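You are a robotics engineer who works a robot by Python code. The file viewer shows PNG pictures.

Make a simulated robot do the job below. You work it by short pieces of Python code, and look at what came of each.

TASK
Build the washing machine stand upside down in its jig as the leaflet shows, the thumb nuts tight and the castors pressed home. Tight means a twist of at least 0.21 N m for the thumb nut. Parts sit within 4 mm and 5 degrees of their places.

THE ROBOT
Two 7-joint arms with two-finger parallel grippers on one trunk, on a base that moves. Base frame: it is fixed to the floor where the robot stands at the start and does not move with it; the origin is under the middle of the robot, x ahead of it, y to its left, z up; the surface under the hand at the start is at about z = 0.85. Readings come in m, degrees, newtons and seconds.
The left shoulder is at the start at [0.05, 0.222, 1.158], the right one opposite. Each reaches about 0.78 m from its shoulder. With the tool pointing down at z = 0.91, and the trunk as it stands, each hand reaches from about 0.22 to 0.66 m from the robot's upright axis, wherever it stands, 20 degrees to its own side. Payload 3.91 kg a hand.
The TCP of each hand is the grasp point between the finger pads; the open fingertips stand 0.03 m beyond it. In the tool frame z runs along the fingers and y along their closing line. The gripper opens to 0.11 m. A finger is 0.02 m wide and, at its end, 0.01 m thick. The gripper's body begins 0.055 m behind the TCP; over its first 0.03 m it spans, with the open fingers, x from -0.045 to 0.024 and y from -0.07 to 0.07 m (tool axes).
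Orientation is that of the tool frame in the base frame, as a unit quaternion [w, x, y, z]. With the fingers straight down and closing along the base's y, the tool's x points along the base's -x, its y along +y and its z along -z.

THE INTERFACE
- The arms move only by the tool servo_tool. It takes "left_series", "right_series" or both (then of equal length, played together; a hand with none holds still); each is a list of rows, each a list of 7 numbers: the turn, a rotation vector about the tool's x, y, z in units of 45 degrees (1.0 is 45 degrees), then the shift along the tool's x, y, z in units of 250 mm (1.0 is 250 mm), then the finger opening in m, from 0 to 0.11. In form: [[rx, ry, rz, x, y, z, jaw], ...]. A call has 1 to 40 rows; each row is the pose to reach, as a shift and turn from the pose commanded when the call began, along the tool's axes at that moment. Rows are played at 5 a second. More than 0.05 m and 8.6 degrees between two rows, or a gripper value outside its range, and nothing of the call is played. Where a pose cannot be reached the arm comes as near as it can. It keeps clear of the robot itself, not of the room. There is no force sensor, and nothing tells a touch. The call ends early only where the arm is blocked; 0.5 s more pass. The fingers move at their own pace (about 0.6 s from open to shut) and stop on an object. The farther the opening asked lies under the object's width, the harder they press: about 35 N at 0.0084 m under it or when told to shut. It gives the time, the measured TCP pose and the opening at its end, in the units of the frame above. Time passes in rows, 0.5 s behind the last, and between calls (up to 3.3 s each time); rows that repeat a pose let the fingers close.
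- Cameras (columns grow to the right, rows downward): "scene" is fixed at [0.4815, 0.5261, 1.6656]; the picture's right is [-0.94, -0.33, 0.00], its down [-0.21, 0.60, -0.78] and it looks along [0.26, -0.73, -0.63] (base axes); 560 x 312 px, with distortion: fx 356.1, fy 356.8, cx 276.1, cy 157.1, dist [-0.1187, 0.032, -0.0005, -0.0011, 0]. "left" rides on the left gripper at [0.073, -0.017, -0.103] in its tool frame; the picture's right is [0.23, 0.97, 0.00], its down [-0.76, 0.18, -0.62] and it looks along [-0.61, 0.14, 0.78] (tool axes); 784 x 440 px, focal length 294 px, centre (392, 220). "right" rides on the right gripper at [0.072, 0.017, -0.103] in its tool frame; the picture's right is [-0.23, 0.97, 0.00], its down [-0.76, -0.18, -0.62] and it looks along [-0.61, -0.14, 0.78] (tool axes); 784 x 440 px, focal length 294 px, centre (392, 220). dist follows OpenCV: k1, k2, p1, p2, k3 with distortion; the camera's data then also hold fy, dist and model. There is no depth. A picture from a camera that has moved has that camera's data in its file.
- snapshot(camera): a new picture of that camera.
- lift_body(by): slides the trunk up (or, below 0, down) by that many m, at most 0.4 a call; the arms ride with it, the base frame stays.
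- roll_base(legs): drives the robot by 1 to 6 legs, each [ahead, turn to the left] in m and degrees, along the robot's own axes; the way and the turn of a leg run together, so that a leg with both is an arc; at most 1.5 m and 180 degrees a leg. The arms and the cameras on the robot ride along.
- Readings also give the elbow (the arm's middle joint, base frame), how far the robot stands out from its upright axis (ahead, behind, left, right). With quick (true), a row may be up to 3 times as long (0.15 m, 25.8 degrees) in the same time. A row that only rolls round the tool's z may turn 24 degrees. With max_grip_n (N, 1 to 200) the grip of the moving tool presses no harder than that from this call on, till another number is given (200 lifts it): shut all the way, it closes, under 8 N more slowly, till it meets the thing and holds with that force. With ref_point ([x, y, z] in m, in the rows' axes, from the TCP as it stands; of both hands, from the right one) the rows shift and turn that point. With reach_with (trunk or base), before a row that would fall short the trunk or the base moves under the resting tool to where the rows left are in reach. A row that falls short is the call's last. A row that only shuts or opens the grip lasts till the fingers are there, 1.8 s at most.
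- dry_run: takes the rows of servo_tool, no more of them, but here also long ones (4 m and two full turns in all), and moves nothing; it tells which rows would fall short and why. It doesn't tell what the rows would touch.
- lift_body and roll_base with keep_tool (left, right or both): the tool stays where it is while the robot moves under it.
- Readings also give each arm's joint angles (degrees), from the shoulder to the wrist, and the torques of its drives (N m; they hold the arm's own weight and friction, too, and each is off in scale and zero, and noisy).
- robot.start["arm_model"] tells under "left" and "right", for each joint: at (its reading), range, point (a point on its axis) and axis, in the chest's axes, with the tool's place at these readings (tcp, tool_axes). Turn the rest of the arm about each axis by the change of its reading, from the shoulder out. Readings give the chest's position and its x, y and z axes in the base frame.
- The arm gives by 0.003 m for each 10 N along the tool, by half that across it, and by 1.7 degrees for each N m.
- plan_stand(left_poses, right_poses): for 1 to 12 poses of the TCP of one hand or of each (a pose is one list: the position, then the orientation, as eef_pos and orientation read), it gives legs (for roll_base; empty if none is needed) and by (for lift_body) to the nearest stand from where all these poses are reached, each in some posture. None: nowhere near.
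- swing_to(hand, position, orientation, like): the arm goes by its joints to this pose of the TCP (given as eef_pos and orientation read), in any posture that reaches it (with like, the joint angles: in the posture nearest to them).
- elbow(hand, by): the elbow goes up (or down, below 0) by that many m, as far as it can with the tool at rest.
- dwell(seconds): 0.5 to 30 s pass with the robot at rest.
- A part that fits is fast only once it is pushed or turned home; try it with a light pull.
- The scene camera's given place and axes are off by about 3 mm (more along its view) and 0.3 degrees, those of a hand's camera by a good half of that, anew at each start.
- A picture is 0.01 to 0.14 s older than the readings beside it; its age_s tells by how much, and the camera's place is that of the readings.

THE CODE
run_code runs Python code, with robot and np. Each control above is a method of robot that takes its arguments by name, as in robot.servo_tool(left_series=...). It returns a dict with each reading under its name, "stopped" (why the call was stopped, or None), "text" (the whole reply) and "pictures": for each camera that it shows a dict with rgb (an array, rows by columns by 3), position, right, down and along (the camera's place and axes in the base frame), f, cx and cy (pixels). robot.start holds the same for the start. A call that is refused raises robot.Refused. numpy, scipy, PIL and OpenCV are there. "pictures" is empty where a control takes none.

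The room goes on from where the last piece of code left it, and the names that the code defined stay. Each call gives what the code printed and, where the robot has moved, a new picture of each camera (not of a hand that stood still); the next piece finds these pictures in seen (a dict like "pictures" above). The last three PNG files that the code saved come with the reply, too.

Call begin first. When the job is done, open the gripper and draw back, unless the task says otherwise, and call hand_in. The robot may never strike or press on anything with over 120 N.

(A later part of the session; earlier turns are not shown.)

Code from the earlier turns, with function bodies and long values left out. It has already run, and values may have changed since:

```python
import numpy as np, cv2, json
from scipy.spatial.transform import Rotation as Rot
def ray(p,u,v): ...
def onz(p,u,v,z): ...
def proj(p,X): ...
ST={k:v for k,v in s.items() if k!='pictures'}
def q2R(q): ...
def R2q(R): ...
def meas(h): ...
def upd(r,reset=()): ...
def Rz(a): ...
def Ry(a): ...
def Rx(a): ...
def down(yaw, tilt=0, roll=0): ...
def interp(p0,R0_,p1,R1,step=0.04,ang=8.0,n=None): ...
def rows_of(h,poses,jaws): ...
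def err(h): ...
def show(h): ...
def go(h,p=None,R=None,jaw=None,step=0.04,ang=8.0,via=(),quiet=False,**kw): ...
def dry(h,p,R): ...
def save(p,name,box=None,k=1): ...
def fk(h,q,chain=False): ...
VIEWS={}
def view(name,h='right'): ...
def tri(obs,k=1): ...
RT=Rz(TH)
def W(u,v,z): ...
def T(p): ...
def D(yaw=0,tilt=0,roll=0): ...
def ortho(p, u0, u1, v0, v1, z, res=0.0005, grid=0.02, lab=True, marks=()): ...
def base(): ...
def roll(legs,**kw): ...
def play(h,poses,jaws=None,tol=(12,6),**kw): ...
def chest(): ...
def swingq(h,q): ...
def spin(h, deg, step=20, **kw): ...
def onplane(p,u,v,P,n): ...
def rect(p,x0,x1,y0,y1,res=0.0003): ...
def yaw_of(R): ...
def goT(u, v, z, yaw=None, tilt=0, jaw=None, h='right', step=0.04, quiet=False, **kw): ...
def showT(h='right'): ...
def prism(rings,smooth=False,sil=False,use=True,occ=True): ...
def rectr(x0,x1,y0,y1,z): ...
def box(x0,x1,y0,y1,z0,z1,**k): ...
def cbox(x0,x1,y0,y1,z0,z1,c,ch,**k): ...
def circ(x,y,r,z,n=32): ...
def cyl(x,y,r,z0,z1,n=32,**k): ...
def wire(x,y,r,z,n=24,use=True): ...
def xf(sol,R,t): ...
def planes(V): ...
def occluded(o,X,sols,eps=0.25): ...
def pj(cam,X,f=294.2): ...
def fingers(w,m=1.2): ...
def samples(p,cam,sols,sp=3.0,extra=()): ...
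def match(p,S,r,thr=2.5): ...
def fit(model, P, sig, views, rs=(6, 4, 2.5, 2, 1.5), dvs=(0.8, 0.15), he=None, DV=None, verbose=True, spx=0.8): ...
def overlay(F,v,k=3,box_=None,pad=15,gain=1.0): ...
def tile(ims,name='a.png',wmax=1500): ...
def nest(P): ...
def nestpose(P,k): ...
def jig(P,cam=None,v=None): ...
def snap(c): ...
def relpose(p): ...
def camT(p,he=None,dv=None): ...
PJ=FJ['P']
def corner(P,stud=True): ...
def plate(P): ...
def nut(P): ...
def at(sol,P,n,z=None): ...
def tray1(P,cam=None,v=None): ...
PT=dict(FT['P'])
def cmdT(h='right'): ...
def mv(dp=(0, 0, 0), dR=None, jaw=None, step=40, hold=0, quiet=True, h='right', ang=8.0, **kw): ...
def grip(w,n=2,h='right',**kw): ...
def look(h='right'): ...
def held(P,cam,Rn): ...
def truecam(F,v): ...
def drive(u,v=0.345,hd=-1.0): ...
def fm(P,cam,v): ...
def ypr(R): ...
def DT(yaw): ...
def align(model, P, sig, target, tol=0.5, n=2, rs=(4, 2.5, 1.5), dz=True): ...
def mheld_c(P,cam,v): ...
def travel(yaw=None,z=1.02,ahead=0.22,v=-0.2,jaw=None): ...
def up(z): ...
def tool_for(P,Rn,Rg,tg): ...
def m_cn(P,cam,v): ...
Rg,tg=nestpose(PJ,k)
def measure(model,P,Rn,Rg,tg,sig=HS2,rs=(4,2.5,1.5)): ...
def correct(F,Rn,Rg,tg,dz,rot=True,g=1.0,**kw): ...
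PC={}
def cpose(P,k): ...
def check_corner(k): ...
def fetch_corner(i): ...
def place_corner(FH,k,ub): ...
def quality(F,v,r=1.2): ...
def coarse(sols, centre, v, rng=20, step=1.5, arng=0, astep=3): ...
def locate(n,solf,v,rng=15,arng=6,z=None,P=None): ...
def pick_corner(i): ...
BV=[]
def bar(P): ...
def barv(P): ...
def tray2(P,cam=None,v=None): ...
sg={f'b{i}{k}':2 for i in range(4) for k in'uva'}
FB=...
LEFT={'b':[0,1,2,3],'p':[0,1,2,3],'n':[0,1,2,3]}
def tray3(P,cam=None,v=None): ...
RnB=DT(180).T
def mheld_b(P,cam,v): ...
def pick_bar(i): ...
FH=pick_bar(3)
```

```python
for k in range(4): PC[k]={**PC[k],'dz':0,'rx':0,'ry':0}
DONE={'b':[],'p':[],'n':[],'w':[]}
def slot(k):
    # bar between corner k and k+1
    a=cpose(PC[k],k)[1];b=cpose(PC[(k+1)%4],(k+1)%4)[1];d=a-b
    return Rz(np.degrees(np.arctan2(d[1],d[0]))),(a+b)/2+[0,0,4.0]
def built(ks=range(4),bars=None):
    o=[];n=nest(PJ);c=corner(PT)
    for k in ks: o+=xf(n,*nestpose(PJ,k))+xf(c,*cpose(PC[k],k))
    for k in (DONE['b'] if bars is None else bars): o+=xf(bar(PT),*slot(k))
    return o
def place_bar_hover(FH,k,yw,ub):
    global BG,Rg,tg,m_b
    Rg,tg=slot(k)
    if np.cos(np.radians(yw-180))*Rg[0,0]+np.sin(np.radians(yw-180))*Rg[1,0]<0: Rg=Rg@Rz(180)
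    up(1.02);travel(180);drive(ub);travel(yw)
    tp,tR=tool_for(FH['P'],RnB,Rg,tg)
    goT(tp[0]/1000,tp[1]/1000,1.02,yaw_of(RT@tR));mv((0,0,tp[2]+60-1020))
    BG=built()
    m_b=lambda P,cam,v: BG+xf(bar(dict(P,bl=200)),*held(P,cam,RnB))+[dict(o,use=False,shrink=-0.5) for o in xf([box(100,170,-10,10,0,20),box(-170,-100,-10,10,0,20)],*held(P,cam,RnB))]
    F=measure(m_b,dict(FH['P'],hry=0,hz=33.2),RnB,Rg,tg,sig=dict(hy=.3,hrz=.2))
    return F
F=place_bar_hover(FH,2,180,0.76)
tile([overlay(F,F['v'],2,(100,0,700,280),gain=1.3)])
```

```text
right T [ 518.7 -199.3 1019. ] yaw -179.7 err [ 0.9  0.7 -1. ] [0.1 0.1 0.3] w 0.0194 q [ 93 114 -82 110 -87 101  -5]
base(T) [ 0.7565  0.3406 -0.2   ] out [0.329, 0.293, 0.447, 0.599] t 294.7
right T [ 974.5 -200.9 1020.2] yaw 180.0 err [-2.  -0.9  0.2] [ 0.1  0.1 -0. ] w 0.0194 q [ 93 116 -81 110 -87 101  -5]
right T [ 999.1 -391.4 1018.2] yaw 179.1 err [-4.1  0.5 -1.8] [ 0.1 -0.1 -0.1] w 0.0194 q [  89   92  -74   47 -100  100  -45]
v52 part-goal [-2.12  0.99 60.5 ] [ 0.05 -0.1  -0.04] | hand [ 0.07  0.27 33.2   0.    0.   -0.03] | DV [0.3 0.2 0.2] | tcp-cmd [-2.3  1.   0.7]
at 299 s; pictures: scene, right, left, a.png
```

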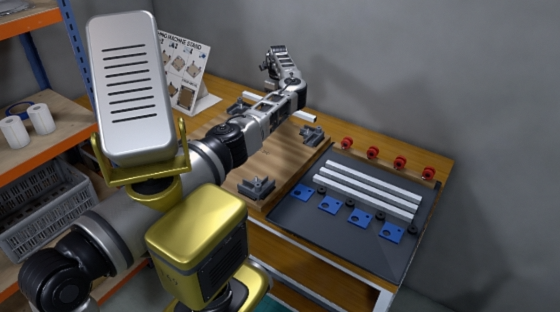

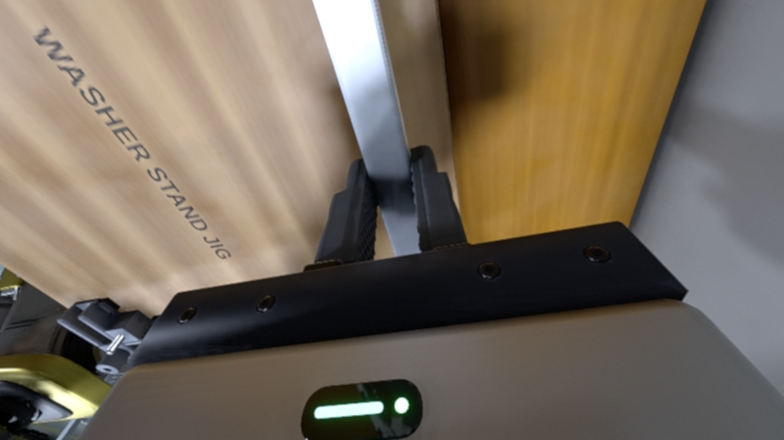

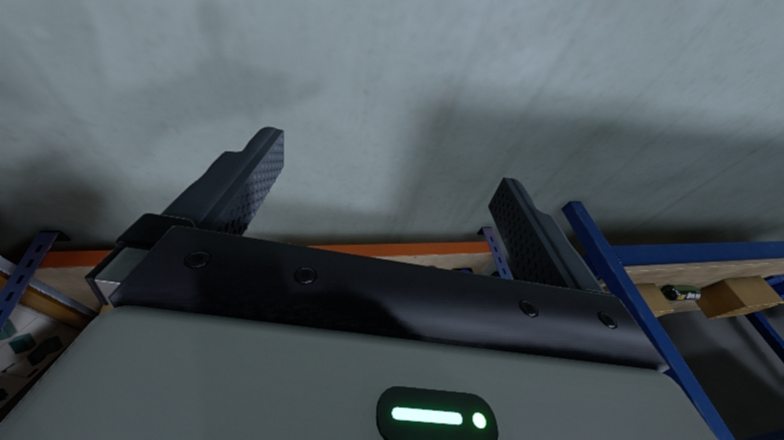

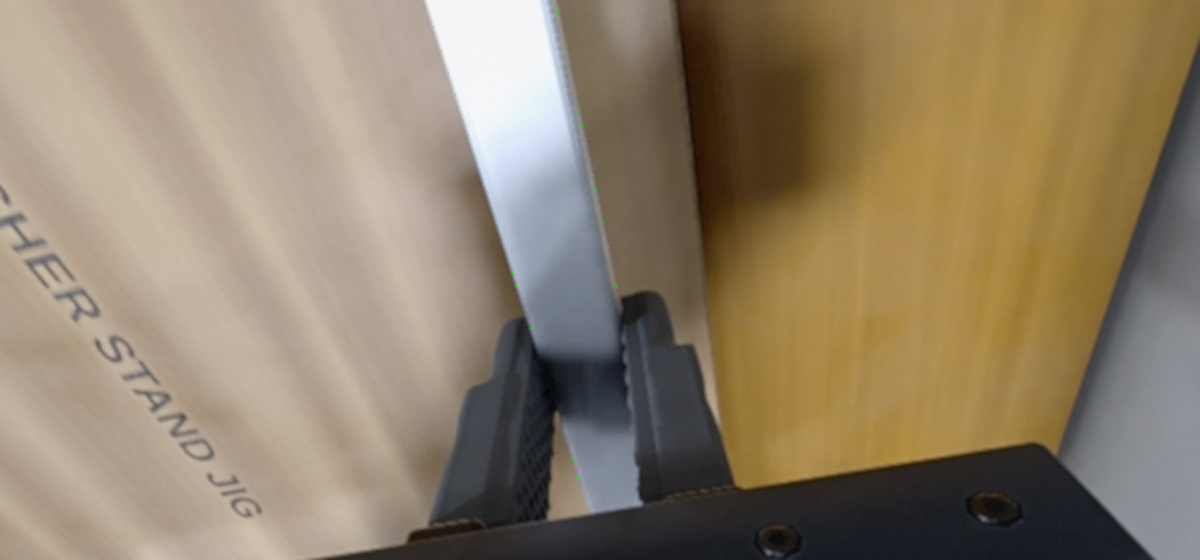

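```python
SB=dict(hy=.3,hrz=.2)
def lower_bar(F):
    correct(F,RnB,Rg,tg,25,step=15)
    for it in range(3):
        F=measure(m_b,F['P'],RnB,Rg,tg,sig=SB)
        lat=F['e']@Rg[:,1];al=F['e']@Rg[:,0]
        if abs(lat)+abs(np.radians(F['er'][2]))*170<0.9 and abs(al)<1.2: break
        tp,tR=tool_for(F['P'],RnB,Rg,tg+[0,0,25]);mv(0.7*(tp-F['c'][2]),Rot.from_rotvec(0.7*Rot.from_matrix(tR@F['c'][3].T).as_rotvec()).as_matrix())
    print(ST['right_joint torques'])
    for dz in(14,5):
        correct(F,RnB,Rg,tg,dz,rot=False,g=0.3,step=4);F=measure(m_b,F['P'],RnB,Rg,tg,sig=dict(hy=.3,hrz=.2,hry=1));print(ST['right_joint torques'])
        assert F['e'][2]<dz+2.2 and abs(F['er'][:2]).max()<1.0
    correct(F,RnB,Rg,tg,-0.5,rot=False,g=0.3,step=3);F=measure(m_b,F['P'],RnB,Rg,tg,sig=dict(hy=.3,hrz=.2,hry=1));print(ST['right_joint torques'])
    return F
F=lower_bar(F)
```

```text
v53 part-goal [ 0.99 -0.5  24.11] [ 0.11 -0.12  0.02] | hand [ 0.07  0.29 33.2   0.    0.   -0.06] | DV [ 0.1 -0.1 -0. ] | tcp-cmd [-1.4  0.4 -0.1]
[3.81, 3.22, 4.68, -1.13, 0.1, -0.12, -0.01]
v54 part-goal [ 0.8  -0.05 14.78] [ 0.06 -0.31 -0.05] | hand [ 0.07  0.29 33.2   0.    0.23 -0.02] | DV [ 0.  -0.2 -0.3] | tcp-cmd [-1.3  0.8  0.6]
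[3.96, 3.62, 4.63, -1.21, 0.1, -0.1, -0.02]
v55 part-goal [0.59 0.82 4.75] [-0.03 -0.67 -0.09] | hand [ 0.07  0.31 33.2   0.    0.58  0.05] | DV [ 0.  -0.2 -0.3] | tcp-cmd [-1.3  1.7  0.4]
[4.28, 4.91, 4.63, -1.05, 0.07, -0.04, 0.03]
v56 part-goal [-0.67 -0.14  1.84] [ 0.04 -0.56 -0.21] | hand [ 0.07  0.3  33.2   0.    0.71  0.09] | DV [ 0.1 -0.  -0.1] | tcp-cmd [-2.2  0.9  2.7]
[3.46, 3.4, 3.81, -1.11, 0.13, -0.38, -0.03]
at 303 s; pictures: scene, right
```

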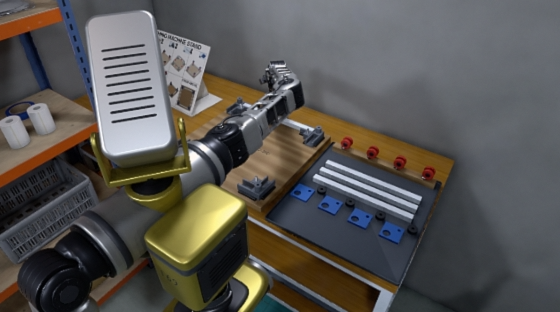

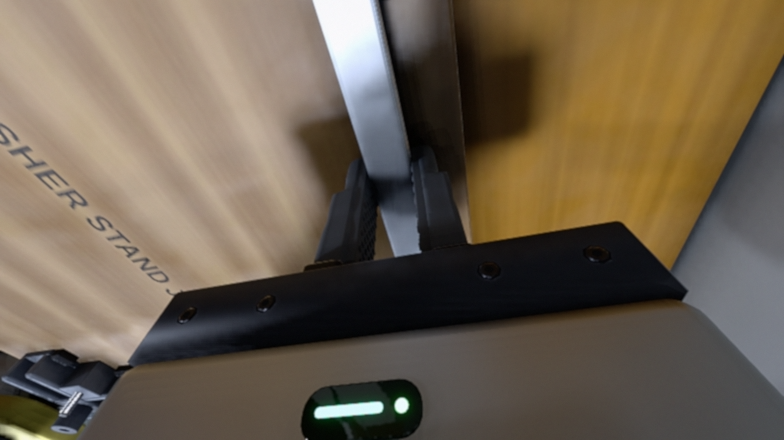

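```python
grip(0.04,n=2);mv((0,0,55),step=15);DONE['b'].append(2)
def m_end(P,cam,v):
    k=P['k'];R,t=slot(P['s']);R2=R@Rot.from_rotvec(np.radians([0,P['bry'],P['brz']])).as_matrix()
    return xf(nest(PJ),*nestpose(PJ,k))+xf(corner(PT),*cpose(P,k))+xf(barv(PT),R2,t+R@[P['bx'],P['by'],P['bz']])+[o for s_ in DONE['b'] if s_!=P['s'] and s_ in(k,(k-1)%4) for o in xf(bar(PT),*slot(s_))]
def check_end(s_,k,yw,z=0.975):
    R,t=nestpose(PJ,k);p=t+R@[-25,-25,0];goT(p[0]/1000,p[1]/1000,z,yw,jaw=0.11,quiet=True)
    v=look();F=fit(m_end,dict(PC[k],k=k,s=s_,bx=0,by=0,bz=0,bry=0,brz=0),dict(du=1,dv=1,dz=.5,da=.5,bx=2,by=.5,bz=2),[v],rs=(4,2.5,1.5),dvs=(0.7,0.12))
    c=truecam(F,v);q=pj(c,(t+R@[-25,-25,20])[None])[0][0].astype(int)
    return overlay(F,v,3,(max(0,q[0]-100),max(0,q[1]-100),q[0]+100,q[1]+90),gain=1.4)
a=check_end(2,2,-170)
drive(0.97)
b_=check_end(2,3,-170)
tile([a,b_])
```

```text
width 0.0405
n 452 matched 432 med|e| 0.37 | du=-0.73(0.21) dv=0.15(0.15) dz=0.01(0.37) da=-0.38(0.16) bx=0.08(0.78) by=0.02(0.37) bz=0.06(1.81)
base(T) [0.9649 0.3515 1.3   ] out [0.293, 0.293, 0.447, 0.78] t 308.6
n 540 matched 477 med|e| 0.35 | du=0.47(0.16) dv=0.10(0.16) dz=0.26(0.39) da=-0.06(0.13) bx=0.46(0.57) by=-0.08(0.23) bz=-0.33(1.33)
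at 310 s; pictures: scene, right, left, a.png
```

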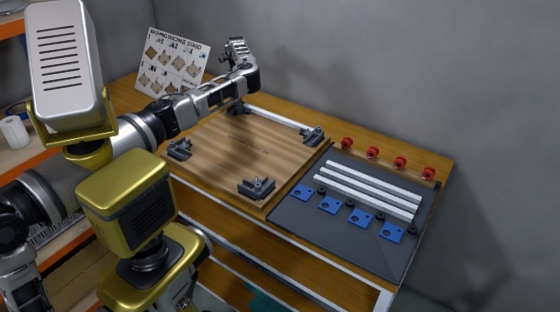

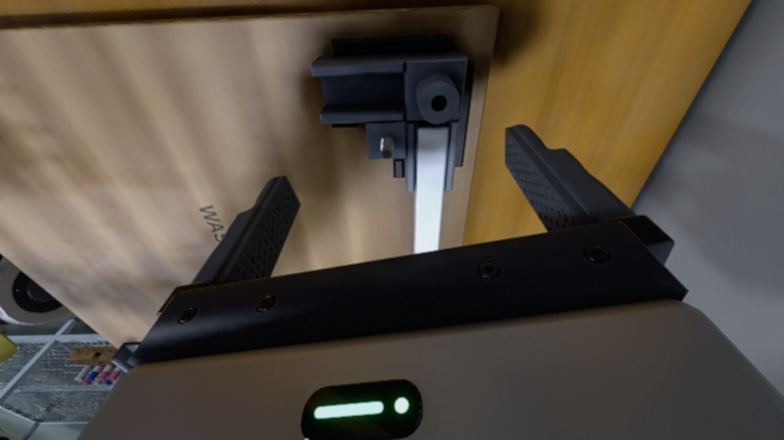

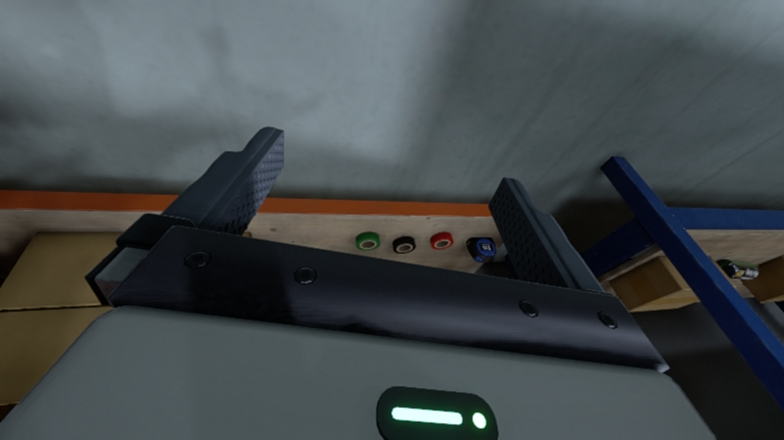

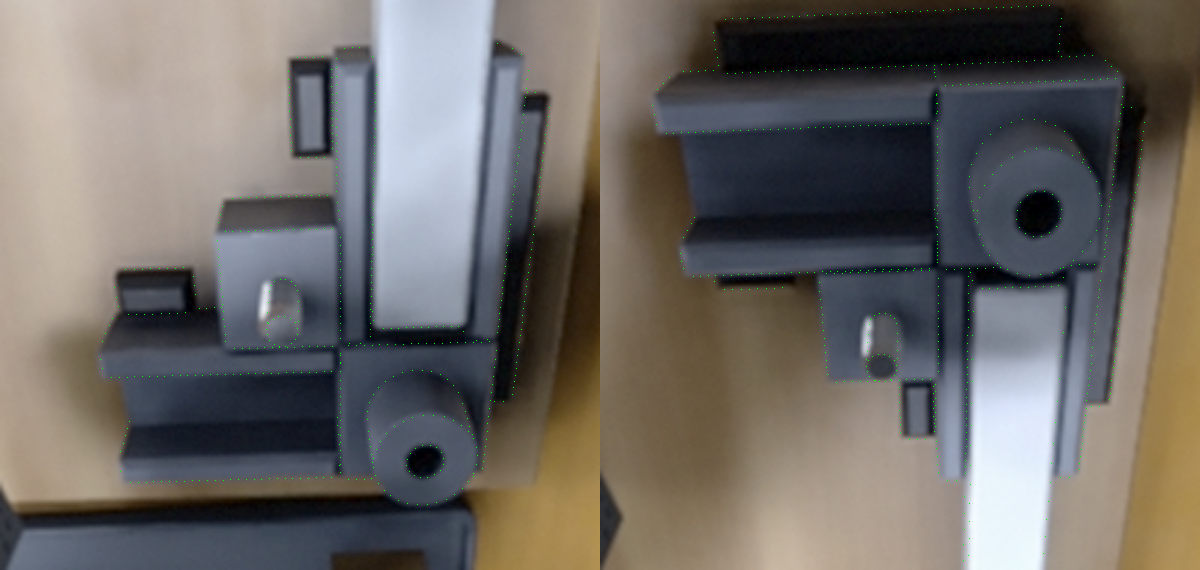

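```python
def fetch_bar(i):
    up(1.02);travel(-150,jaw=0.11);drive(0.27)
    return pick_bar(i)
FH=fetch_bar(2)
F=place_bar_hover(FH,3,-90,0.86)
F=lower_bar(F)
```

```text
right T [1191.1 -200.6 1018.5] yaw -149.8 err [ 1.3 -0.6 -1.5] [-0.  -0.   0.2] w 0.1098 q [ 84 118 -77 109 -85  97 -37]
STOPPED: stopped in leg 1: the robot was blocked (the scanner: something stands in the base's way); the commanded pose is now the measured one
base(T) [0.5254 0.3369 1.4   ] out [0.308, 0.293, 0.447, 0.622] t 319.3
b2 [np.float64(0.07), np.float64(0.01), np.float64(0.06)] q 0.990909090909091
off [-1.1  1.  -0.8] q 0.71
off [-0.2  0.1  0.2] q 0.7
bar in tool [-0.4844  0.1893 32.7192]
width 0.0192
n 25 matched 25 med|e| 0.06 | hy=0.26(0.16) hz=32.62(0.70) hry=0.17(0.79) hrz=-0.10(0.19)
right T [ 747.9 -199.7 1019.1] yaw 180.0 err [ 2.5  0.3 -0.9] [-0.2 -0.  -0. ] w 0.0192 q [ 88 118 -78 111 -86  99  -5]
base(T) [0.8613 0.3468 1.2   ] out [0.307, 0.293, 0.447, 0.602] t 334.9
right T [1080.8 -199.3 1020.8] yaw -89.8 err [-0.5  0.7  0.8] [ 0.2 -0.1  0.2] w 0.0192 q [ 89 118 -79 110 -86  99 -96]
right T [1197.6 -204.2 1020.9] yaw -91.1 err [1.3 0.2 0.9] [ 0.  -0.2 -0. ] w 0.0192 q [ 84  96 -74  92 -89 100 -92]
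v64 part-goal [ 1.14  1.   59.47] [ 0.1  -0.24  0.09] | hand [-0.48  0.29 33.2   0.    0.   -0.2 ] | DV [ 0.1 -0.2 -0.3] | tcp-cmd [1.  0.8 0.1]
v65 part-goal [ 1.   -0.55 24.92] [-0.16  0.28 -0.04] | hand [-0.48  0.33 33.2   0.    0.   -0.22] | DV [-0.3  0.2 -0.1] | tcp-cmd [ 2.1  0.4 -0. ]
v66 part-goal [-1.13 -0.16 24.32] [ 0.12 -0.22  0.02] | hand [-0.48  0.34 33.2   0.    0.   -0.22] | DV [-0.2 -0.3  0.3] | tcp-cmd [ 0.5  0.3 -0.7]
v67 part-goal [ 0.45  1.06 24.78] [ 0.1  -0.17  0.07] | hand [-0.48  0.35 33.2   0.    0.   -0.22] | DV [-0.1 -0.4  0.2] | tcp-cmd [ 1.2  1.4 -0.7]
[5.46, 2.96, 6.72, -0.63, -0.05, 0.06, 0.07]
v68 part-goal [-0.2  -0.11 14.29] [ 0.16 -0.18  0.07] | hand [-0.48  0.37 33.2   0.    0.12 -0.21] | DV [-0.3 -0.1  0.2] | tcp-cmd [ 0.7  0.6 -0.4]
[4.77, 3.1, 6.26, -0.65, 0.05, -0.11, 0.0]
v69 part-goal [ 0.22 -0.9   5.4 ] [ 0.26 -0.31 -0.05] | hand [-0.48  0.37 33.2   0.    0.18 -0.2 ] | DV [-0.2 -0.2  0.1] | tcp-cmd [ 0.9 -0.3 -0. ]
[4.96, 3.48, 6.48, -0.42, 0.03, -0.1, 0.03]
v70 part-goal [0.16 0.84 2.6 ] [ 0.48 -0.02  0.12] | hand [-0.48  0.36 33.2   0.    0.13 -0.19] | DV [-0.1 -0.  -0.5] | tcp-cmd [1.1 1.  3.1]
[3.17, 2.62, 4.71, -0.13, -0.04, -0.1, 0.02]
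at 344 s; pictures: scene, right, left, a.png
```

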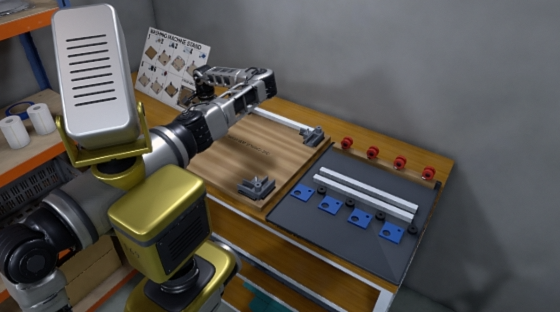

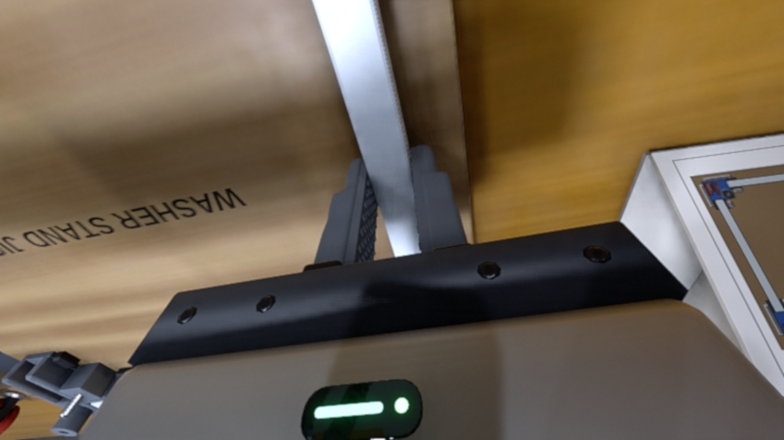

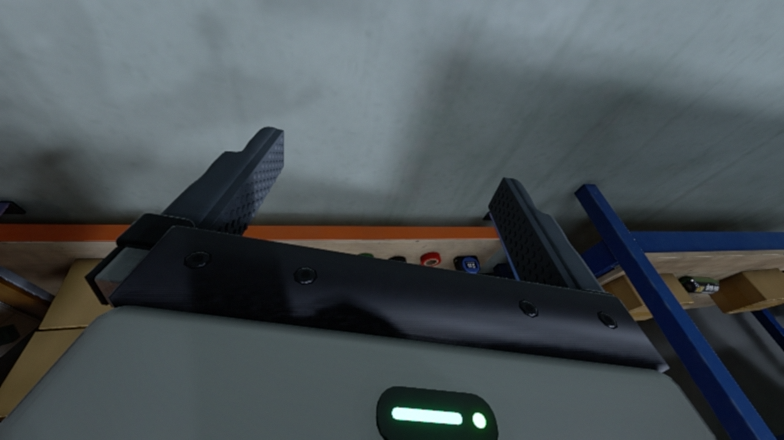

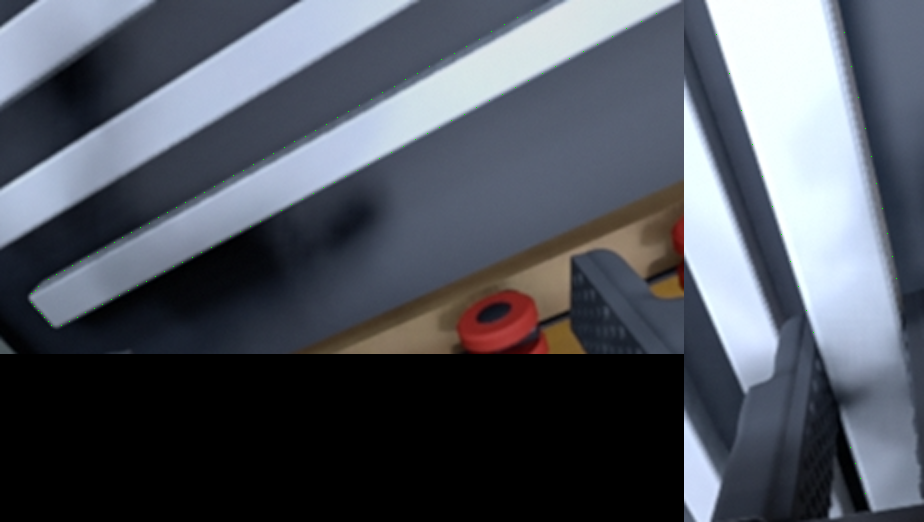

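```python
grip(0.04,n=2);mv((0,0,55),step=15);DONE['b'].append(3)
a=check_end(3,0,-100)
goT(1.1,0.0,1.02,-200,20,quiet=True);v=look()
goT(1.1,-0.2,1.02,-150,0,quiet=True)
tile([a,VIEWS[v]['rgb']])
```

```text
width 0.0404
n 524 matched 493 med|e| 0.2 | du=-0.29(0.12) dv=0.16(0.11) dz=0.39(0.37) da=-0.21(0.12) bx=-0.86(0.51) by=-0.45(0.15) bz=1.20(1.36)
at 353 s; pictures: scene, right, a.png
```

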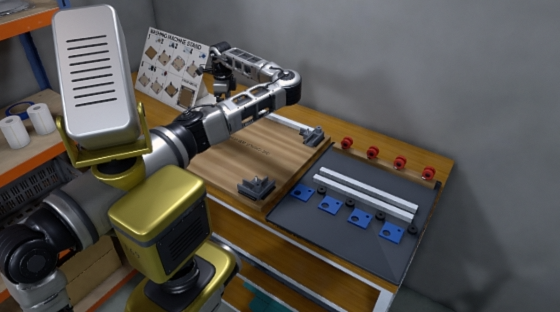

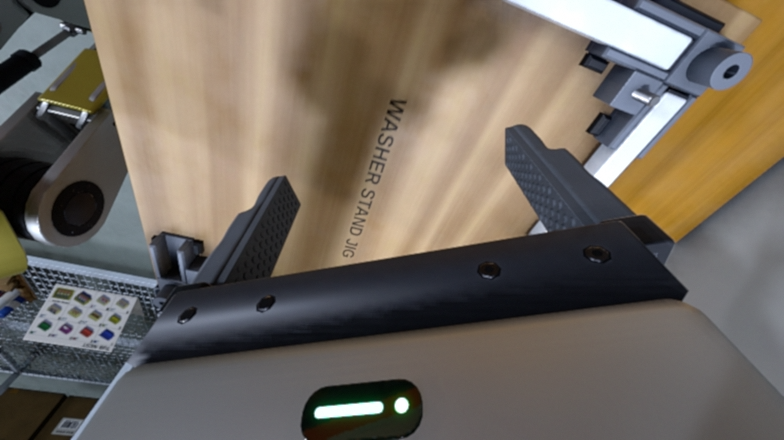

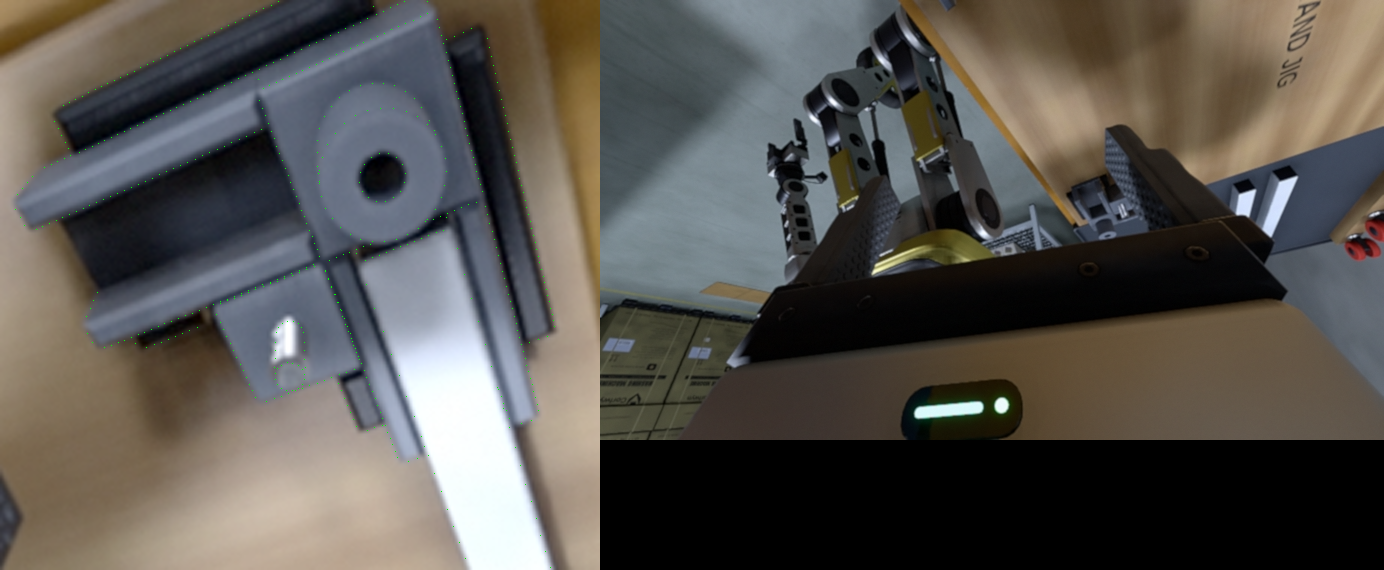

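```python
def drive(u):
    v=0.358-0.017*(u-0.2)
    b=base();du,dv=u-b[0],v-b[1];L=np.hypot(du,dv)
    if abs(du)<0.03: return
    a=np.clip(np.degrees(np.arctan(dv/du)),-3,1) if abs(du)>0.2 else -1.0
    legs=([[0,a-b[2]]] if abs(a-b[2])>0.6 else [])+[[du,0]]
    r=roll(legs)
    assert not r.get('stopped')
FH=fetch_bar(1)
F=place_bar_hover(FH,1,-90,0.48)
F=lower_bar(F)
```

```text
right T [1083.1 -199.7 1021.6] yaw -149.8 err [1.3 0.3 1.6] [ 0.  -0.1  0.2] w 0.1099 q [ 78 119 -73 109 -82  94 -37]
base(T) [ 0.2731  0.3573 -0.7   ] out [0.306, 0.293, 0.447, 0.619] t 358.0
b1 [np.float64(0.82), np.float64(0.1), np.float64(0.1)] q 1.0
off [-0.4  1.  -0.6] q 0.76
off [-0.1  0.2  0.5] q 0.82
bar in tool [-0.1456  0.201  33.0892]
width 0.0194
n 25 matched 25 med|e| 0.05 | hy=0.32(0.16) hz=33.22(0.70) hry=-0.10(0.79) hrz=0.04(0.19)
right T [ 491.5 -201.3 1019.3] yaw 179.9 err [-1.2 -1.3 -0.7] [ 0.1 -0.1 -0.1] w 0.0194 q [ 77 115 -72 107 -83  94  -8]
base(T) [ 0.4772  0.3528 -0.8   ] out [0.33, 0.293, 0.447, 0.611] t 370.8
right T [ 694.8 -199.3 1020. ] yaw -90.0 err [-2.5  0.7  0. ] [0.1 0.1 0. ] w 0.0194 q [ 80 116 -74 108 -84  96 -97]
right T [ 813.2 -197.1 1018.9] yaw -90.6 err [-2.4  1.6 -1.1] [0.1 0.1 0.3] w 0.0194 q [ 76  92 -67  91 -89 100 -92]
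v78 part-goal [-3.23  0.92 58.06] [0.02 0.16 0.39] | hand [-0.15  0.48 33.2   0.    0.    0.01] | DV [ 0.   0.5 -0.5] | tcp-cmd [-3.3  1.  -2. ]
v79 part-goal [ 0.85  0.36 24.88] [ 0.1   0.12 -0.1 ] | hand [-0.15  0.48 33.2   0.    0.   -0.03] | DV [ 0.   0.4 -0.4] | tcp-cmd [-2.4  1.3 -2.1]
v80 part-goal [ 0.48 -0.21 25.94] [ 0.12  0.15 -0.04] | hand [-0.15  0.49 33.2   0.    0.   -0.05] | DV [ 0.   0.5 -0.6] | tcp-cmd [-2.1  0.9 -1.1]
[5.56, 4.53, 6.43, -0.54, -0.05, -0.1, 0.07]
v81 part-goal [ 1.37  1.1  14.19] [-0.17  0.18  0.13] | hand [-0.15  0.47 33.2   0.   -0.26 -0.08] | DV [ 0.   0.5 -0.8] | tcp-cmd [-1.   2.2 -0.9]
[5.53, 5.73, 6.33, -0.08, 0.0, -0.03, 0.07]
v82 part-goal [ 0.99 -0.75  5.18] [-0.32  0.13  0.18] | hand [-0.15  0.47 33.2   0.   -0.4  -0.12] | DV [ 0.   0.5 -0.9] | tcp-cmd [-1.   0.6 -0.7]
[5.34, 5.76, 5.92, -0.61, 0.09, 0.09, 0.15]
v83 part-goal [0.37 0.36 2.6 ] [-0.53  0.07  0.22] | hand [-0.15  0.46 33.2   0.   -0.46 -0.15] | DV [ 0.   0.6 -1.1] | tcp-cmd [-1.4  1.6  2.4]
[3.97, 4.32, 4.63, -0.61, 0.11, 0.06, 0.09]
at 380 s; pictures: scene, right, left, a.png
```

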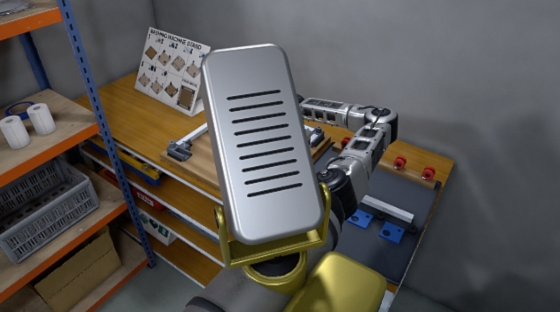

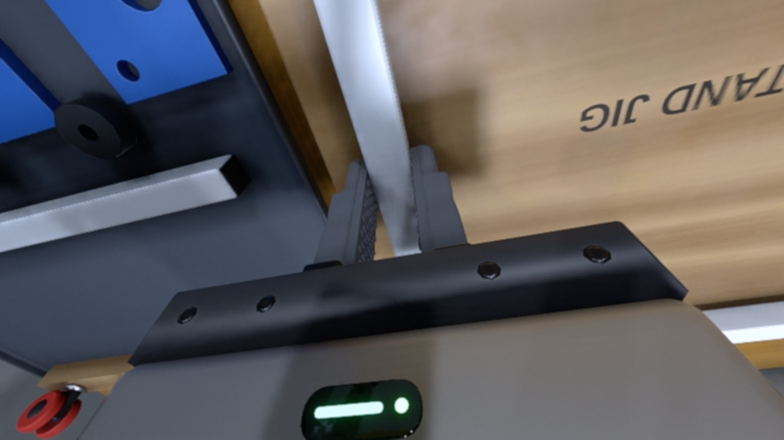

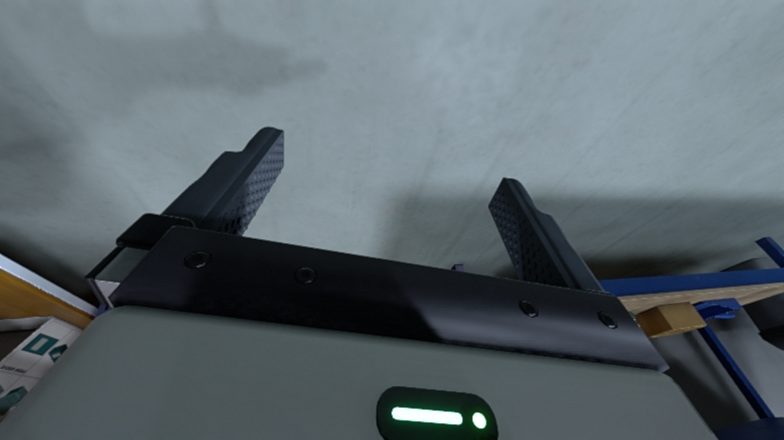

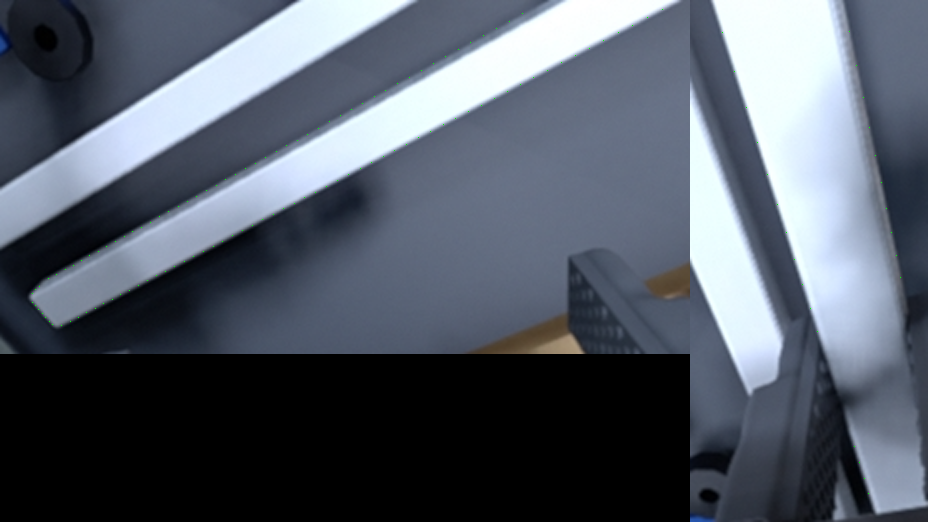

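```python
grip(0.04,n=2);mv((0,0,55),step=15);DONE['b'].append(1)
FH=fetch_bar(0)
F=place_bar_hover(FH,0,180,0.56)
F=lower_bar(F)
```

```text
width 0.0405
right T [ 695.5 -199.1 1019.7] yaw -149.9 err [-2.   0.9 -0.3] [0.1 0.3 0.1] w 0.11 q [ 79 116 -73 108 -83  95 -37]
base(T) [ 0.2736  0.3579 -1.2   ] out [0.321, 0.293, 0.447, 0.616] t 386.9
b0 [np.float64(0.93), np.float64(-0.01), np.float64(0.05)] q 1.0
off [-0.   0.3  0.6] q 0.88
off [ 0.4  0.4 -0.4] q 0.84
bar in tool [-0.318  0.015 33.94 ]
width 0.0197
n 25 matched 25 med|e| 0.1 | hy=0.32(0.17) hz=34.10(0.71) hry=-0.03(0.80) hrz=-0.12(0.20)
right T [ 490.4 -202.6 1020.9] yaw -179.9 err [-0.1 -2.6  0.9] [ 0.  -0.1  0.1] w 0.0197 q [ 78 115 -72 106 -83  95  -8]
base(T) [ 0.5607  0.355  -0.9   ] out [0.329, 0.293, 0.447, 0.612] t 400.4
right T [ 779.  -199.1 1019.7] yaw -179.8 err [-1.7  0.9 -0.3] [-0.1 -0.   0.2] w 0.0197 q [ 78 116 -72 108 -83  95  -7]
right T [1010.5  -10.1 1021.4] yaw 179.1 err [0.7 1.2 1.4] [ 0.3 -0.2  0.1] w 0.0197 q [ 79  63 -65  94 -94 106  30]
v89 part-goal [ 0.69 -0.54 61.41] [ 0.35 -0.23  0.27] | hand [-0.32  0.58 33.2   0.    0.   -0.14] | DV [ 0.5 -0.  -0.5] | tcp-cmd [ 0.6 -0.5  0.5]
v90 part-goal [ 0.24  0.53 23.27] [ 0.17  0.2  -0.28] | hand [-0.32  0.58 33.2   0.    0.   -0.15] | DV [ 0.4 -0.  -0.5] | tcp-cmd [ 0.9 -0.1 -1.2]
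v91 part-goal [ 0.35  0.65 25.85] [-0.14 -0.13 -0.23] | hand [-0.32  0.59 33.2   0.    0.   -0.16] | DV [ 0.7 -0.  -0.9] | tcp-cmd [1.1 0.5 0.2]
v92 part-goal [-0.49  0.64 24.86] [-0.21 -0.17  0.29] | hand [-0.32  0.59 33.2   0.    0.   -0.16] | DV [ 0.6 -0.  -0.8] | tcp-cmd [ 0.4  1.1 -0.2]
[10.79, 2.35, 6.75, 0.5, 0.09, 0.01, 0.03]
v93 part-goal [-1.63  0.6  16.24] [-0.05  0.74 -0.2 ] | hand [-0.32  0.57 33.2   0.   -0.28 -0.19] | DV [-0.6  0.   0.9] | tcp-cmd [-0.9  1.7  1.9]
[10.43, 3.03, 6.51, 0.62, 0.01, -0.16, 0.08]
Traceback (most recent call last):
  File "code47", line 5, in <module>
    F=lower_bar(F)
  File "code42", line 13, in lower_bar
    assert F['e'][2]<dz+2.2 and abs(F['er'][:2]).max()<1.0
           ^^^^^^^^^^^^^^^^^^^^^^^^^^^^^^^^^^^^^^^^^^^^^^^
AssertionError
at 408 s; pictures: scene, right, left, a.png
```

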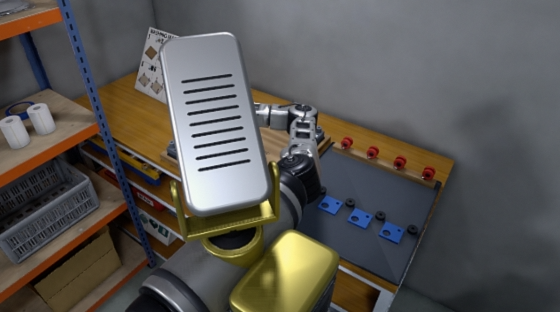

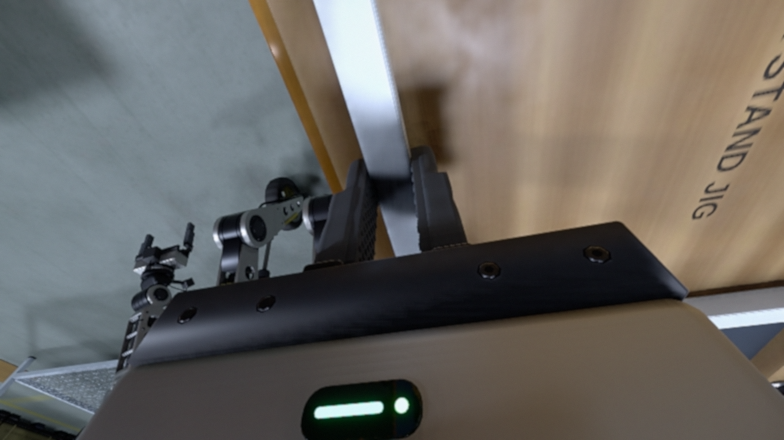

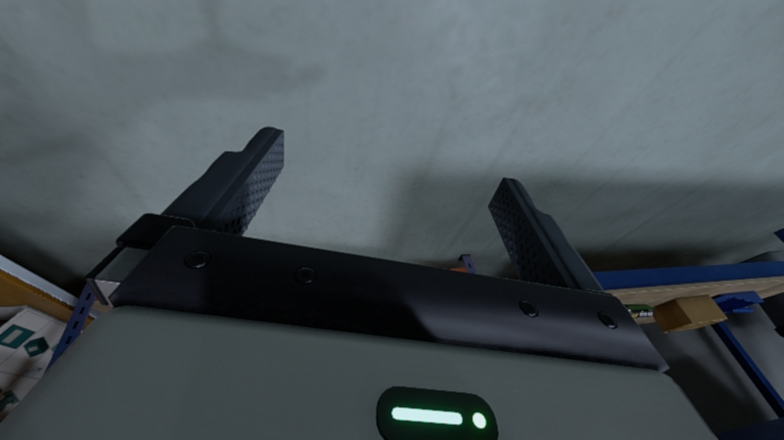

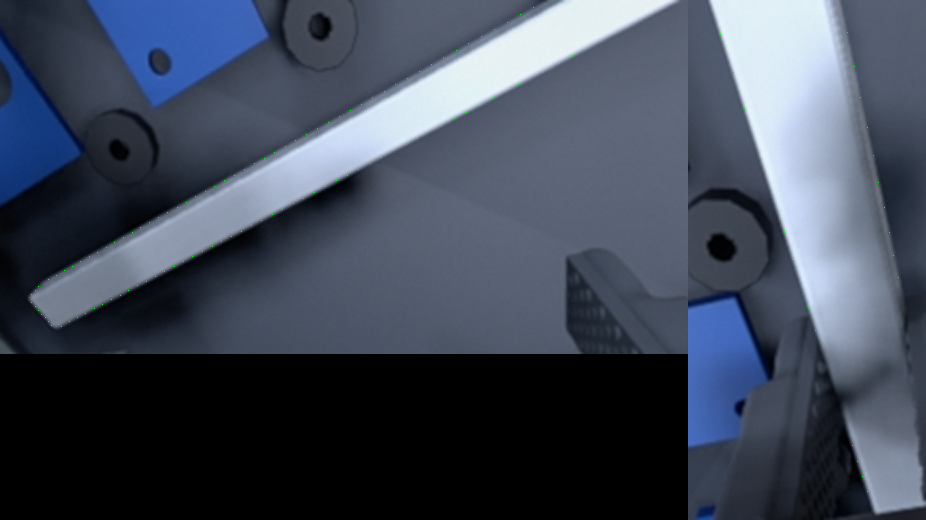

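```python
SB2=dict(hy=.3,hrz=.2,hry=1)
mv((0.8,-1.0,9),step=5)
F=measure(m_b,F['P'],RnB,Rg,tg,sig=SB2)
mv((0,0,-5));F=measure(m_b,F['P'],RnB,Rg,tg,sig=SB2);print(ST['right_joint torques'])
mv((0,0,-5));F=measure(m_b,F['P'],RnB,Rg,tg,sig=SB2);print(ST['right_joint torques'])
```

```text
v94 part-goal [ 1.14 -2.3  23.07] [ 0.2   0.47 -0.2 ] | hand [-0.32  0.57 33.2   0.   -0.3  -0.2 ] | DV [ 0.7 -0.  -1. ] | tcp-cmd [ 0.9 -0.4 -0.3]
v95 part-goal [ 0.97 -0.76 19.03] [0.31 0.45 0.08] | hand [-0.32  0.57 33.2   0.   -0.53 -0.24] | DV [ 0.5 -0.  -0.7] | tcp-cmd [0.6 1.1 0.7]
[10.44, 3.29, 5.78, 0.52, -0.23, 0.42, 0.06]
v96 part-goal [ 0.63 -0.51 13.38] [0.06 1.14 0.19] | hand [-0.32  0.56 33.2   0.   -0.75 -0.28] | DV [ 0.6 -0.  -1. ] | tcp-cmd [0.5 1.5 0. ]
[10.75, 3.07, 6.45, 0.35, -0.17, 0.01, 0.07]
at 410 s; pictures: scene
```

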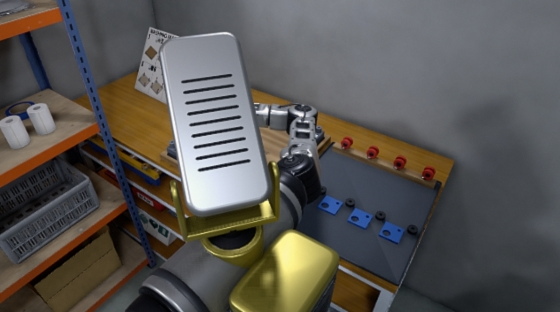

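```python
P0=dict(F['P'],hry=0)
for i in range(2):
    mv((0,0,-4));F=measure(m_b,P0,RnB,Rg,tg,sig=SB2);print(ST['right_joint torques'],np.round(T(err('right')[1]),2))
```

```text
v97 part-goal [ 0.59 -0.86  8.99] [0.02 0.75 0.1 ] | hand [-0.32  0.58 33.2   0.   -0.45 -0.25] | DV [ 0.5 -0.  -0.7] | tcp-cmd [ 0.4  1.2 -0.4]
[10.66, 3.05, 6.46, 0.51, -0.17, -0.01, 0.05] [0.18 0.04 0.1 ]
v98 part-goal [-0.04 -1.35  5.45] [0.04 0.69 0.14] | hand [-0.32  0.59 33.2   0.   -0.42 -0.25] | DV [ 0.5 -0.  -0.8] | tcp-cmd [-0.2  0.7  0.1]
[10.6, 3.12, 6.53, 0.53, -0.11, -0.04, 0.07] [0.18 0.04 0.1 ]
at 411 s; pictures: scene, right
```

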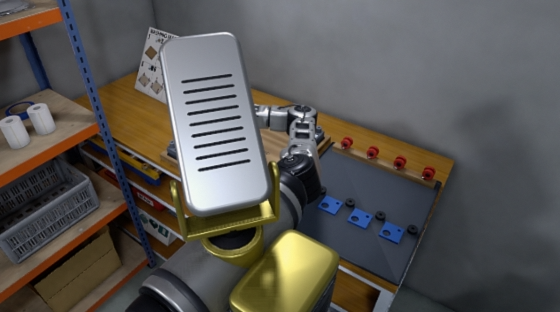

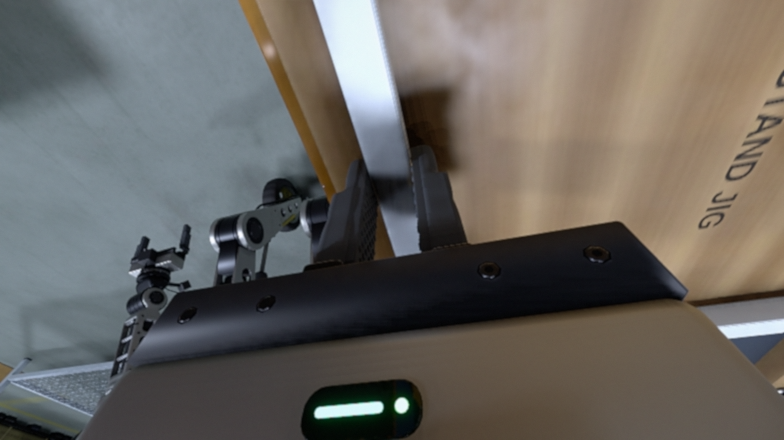

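```python
mv((0,0.5,-4.5));F=measure(m_b,P0,RnB,Rg,tg,sig=SB2);print(ST['right_joint torques'])
grip(0.04,n=2);mv((0,0,55),step=15);DONE['b'].append(0)
def stubs(P):
    o=[]
    for nm,R in(('A',np.eye(3)),('B',Rz(90))):
        o+=xf([box(-130,-20-P['g'+nm],-9.9+P['y'+nm],9.9+P['y'+nm],4+P['z'+nm],24+P['z'+nm])],R,np.zeros(3))
    return o
PS={k:dict(gA=0,gB=0,yA=0,yB=0,zA=0.5,zB=0.5) for k in range(4)}
def m_cb(P,cam,v):
    k=P['k'];R,t=cpose(P,k);return xf(nest(PJ),*nestpose(PJ,k))+xf(corner(PT)+stubs(P),R,t)
def survey_corner(k,yaws,z=0.965):
    R,t=nestpose(PJ,k);p=t+R@[-25,-25,0];vs=[]
    for yw in yaws:
        goT(p[0]/1000,p[1]/1000,z,yw,jaw=0.11,quiet=True);vs.append(look())
    F=fit(m_cb,dict(PC[k],k=k,**PS[k]),dict(du=1,dv=1,dz=.5,da=.5,rx=.5,ry=.5,gA=2,gB=2,yA=.5,yB=.5,zA=2,zB=2),vs,rs=(4,2.5,1.5),dvs=(0.7,0.12))
    for n in('du','dv','da'): PC[k][n]=F['P'][n]
    for n in PS[k]: PS[k][n]=F['P'][n]
    v=vs[0];c=truecam(F,v);q=pj(c,(p+[0,0,20])[None])[0][0].astype(int)
    return overlay(F,v,3,(max(0,q[0]-110),max(0,q[1]-100),q[0]+110,q[1]+100),gain=1.4)
up(0.99);drive(0.72)
a=survey_corner(0,[180,90])
up(1.02);travel(180);drive(0.36)
b_=survey_corner(1,[180,270,100])
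tile([a,b_])
```

```text
v99 part-goal [ 1.06 -0.89  3.22] [0.06 0.49 0.06] | hand [-0.32  0.59 33.2   0.   -0.39 -0.25] | DV [ 0.5 -0.  -0.8] | tcp-cmd [0.8 0.6 2.4]
[8.55, 2.43, 4.99, 0.08, 0.02, 0.11, -0.01]
width 0.0406
base(T) [ 0.7158  0.3496 -0.7   ] out [0.554, 0.293, 0.447, 0.547] t 416.0
n 1459 matched 1350 med|e| 0.32 | du=-0.51(0.10) dv=-0.34(0.13) dz=0.45(0.24) da=0.04(0.09) rx=-0.36(0.16) ry=-0.40(0.15) gA=0.86(0.16) gB=-0.42(0.15) yA=0.16(0.15) yB=0.13(0.07) zA=0.38(0.33) zB=-0.23(0.23)
right T [ 933.5 -200.7 1020.5] yaw -179.7 err [-0.6 -0.7  0.5] [ 0.  -0.2  0.3] w 0.1096 q [ 73 117 -69 108 -81  92  -8]
base(T) [ 0.3571  0.3661 -1.6   ] out [0.322, 0.293, 0.447, 0.619] t 425.1
n 2132 matched 1937 med|e| 0.25 | du=-0.58(0.09) dv=-0.36(0.08) dz=0.45(0.19) da=-0.09(0.07) rx=0.23(0.12) ry=-0.10(0.13) gA=1.38(0.12) gB=0.53(0.12) yA=0.40(0.08) yB=0.18(0.06) zA=0.14(0.22) zB=0.53(0.16)
at 435 s; pictures: scene, right, left, a.png
```

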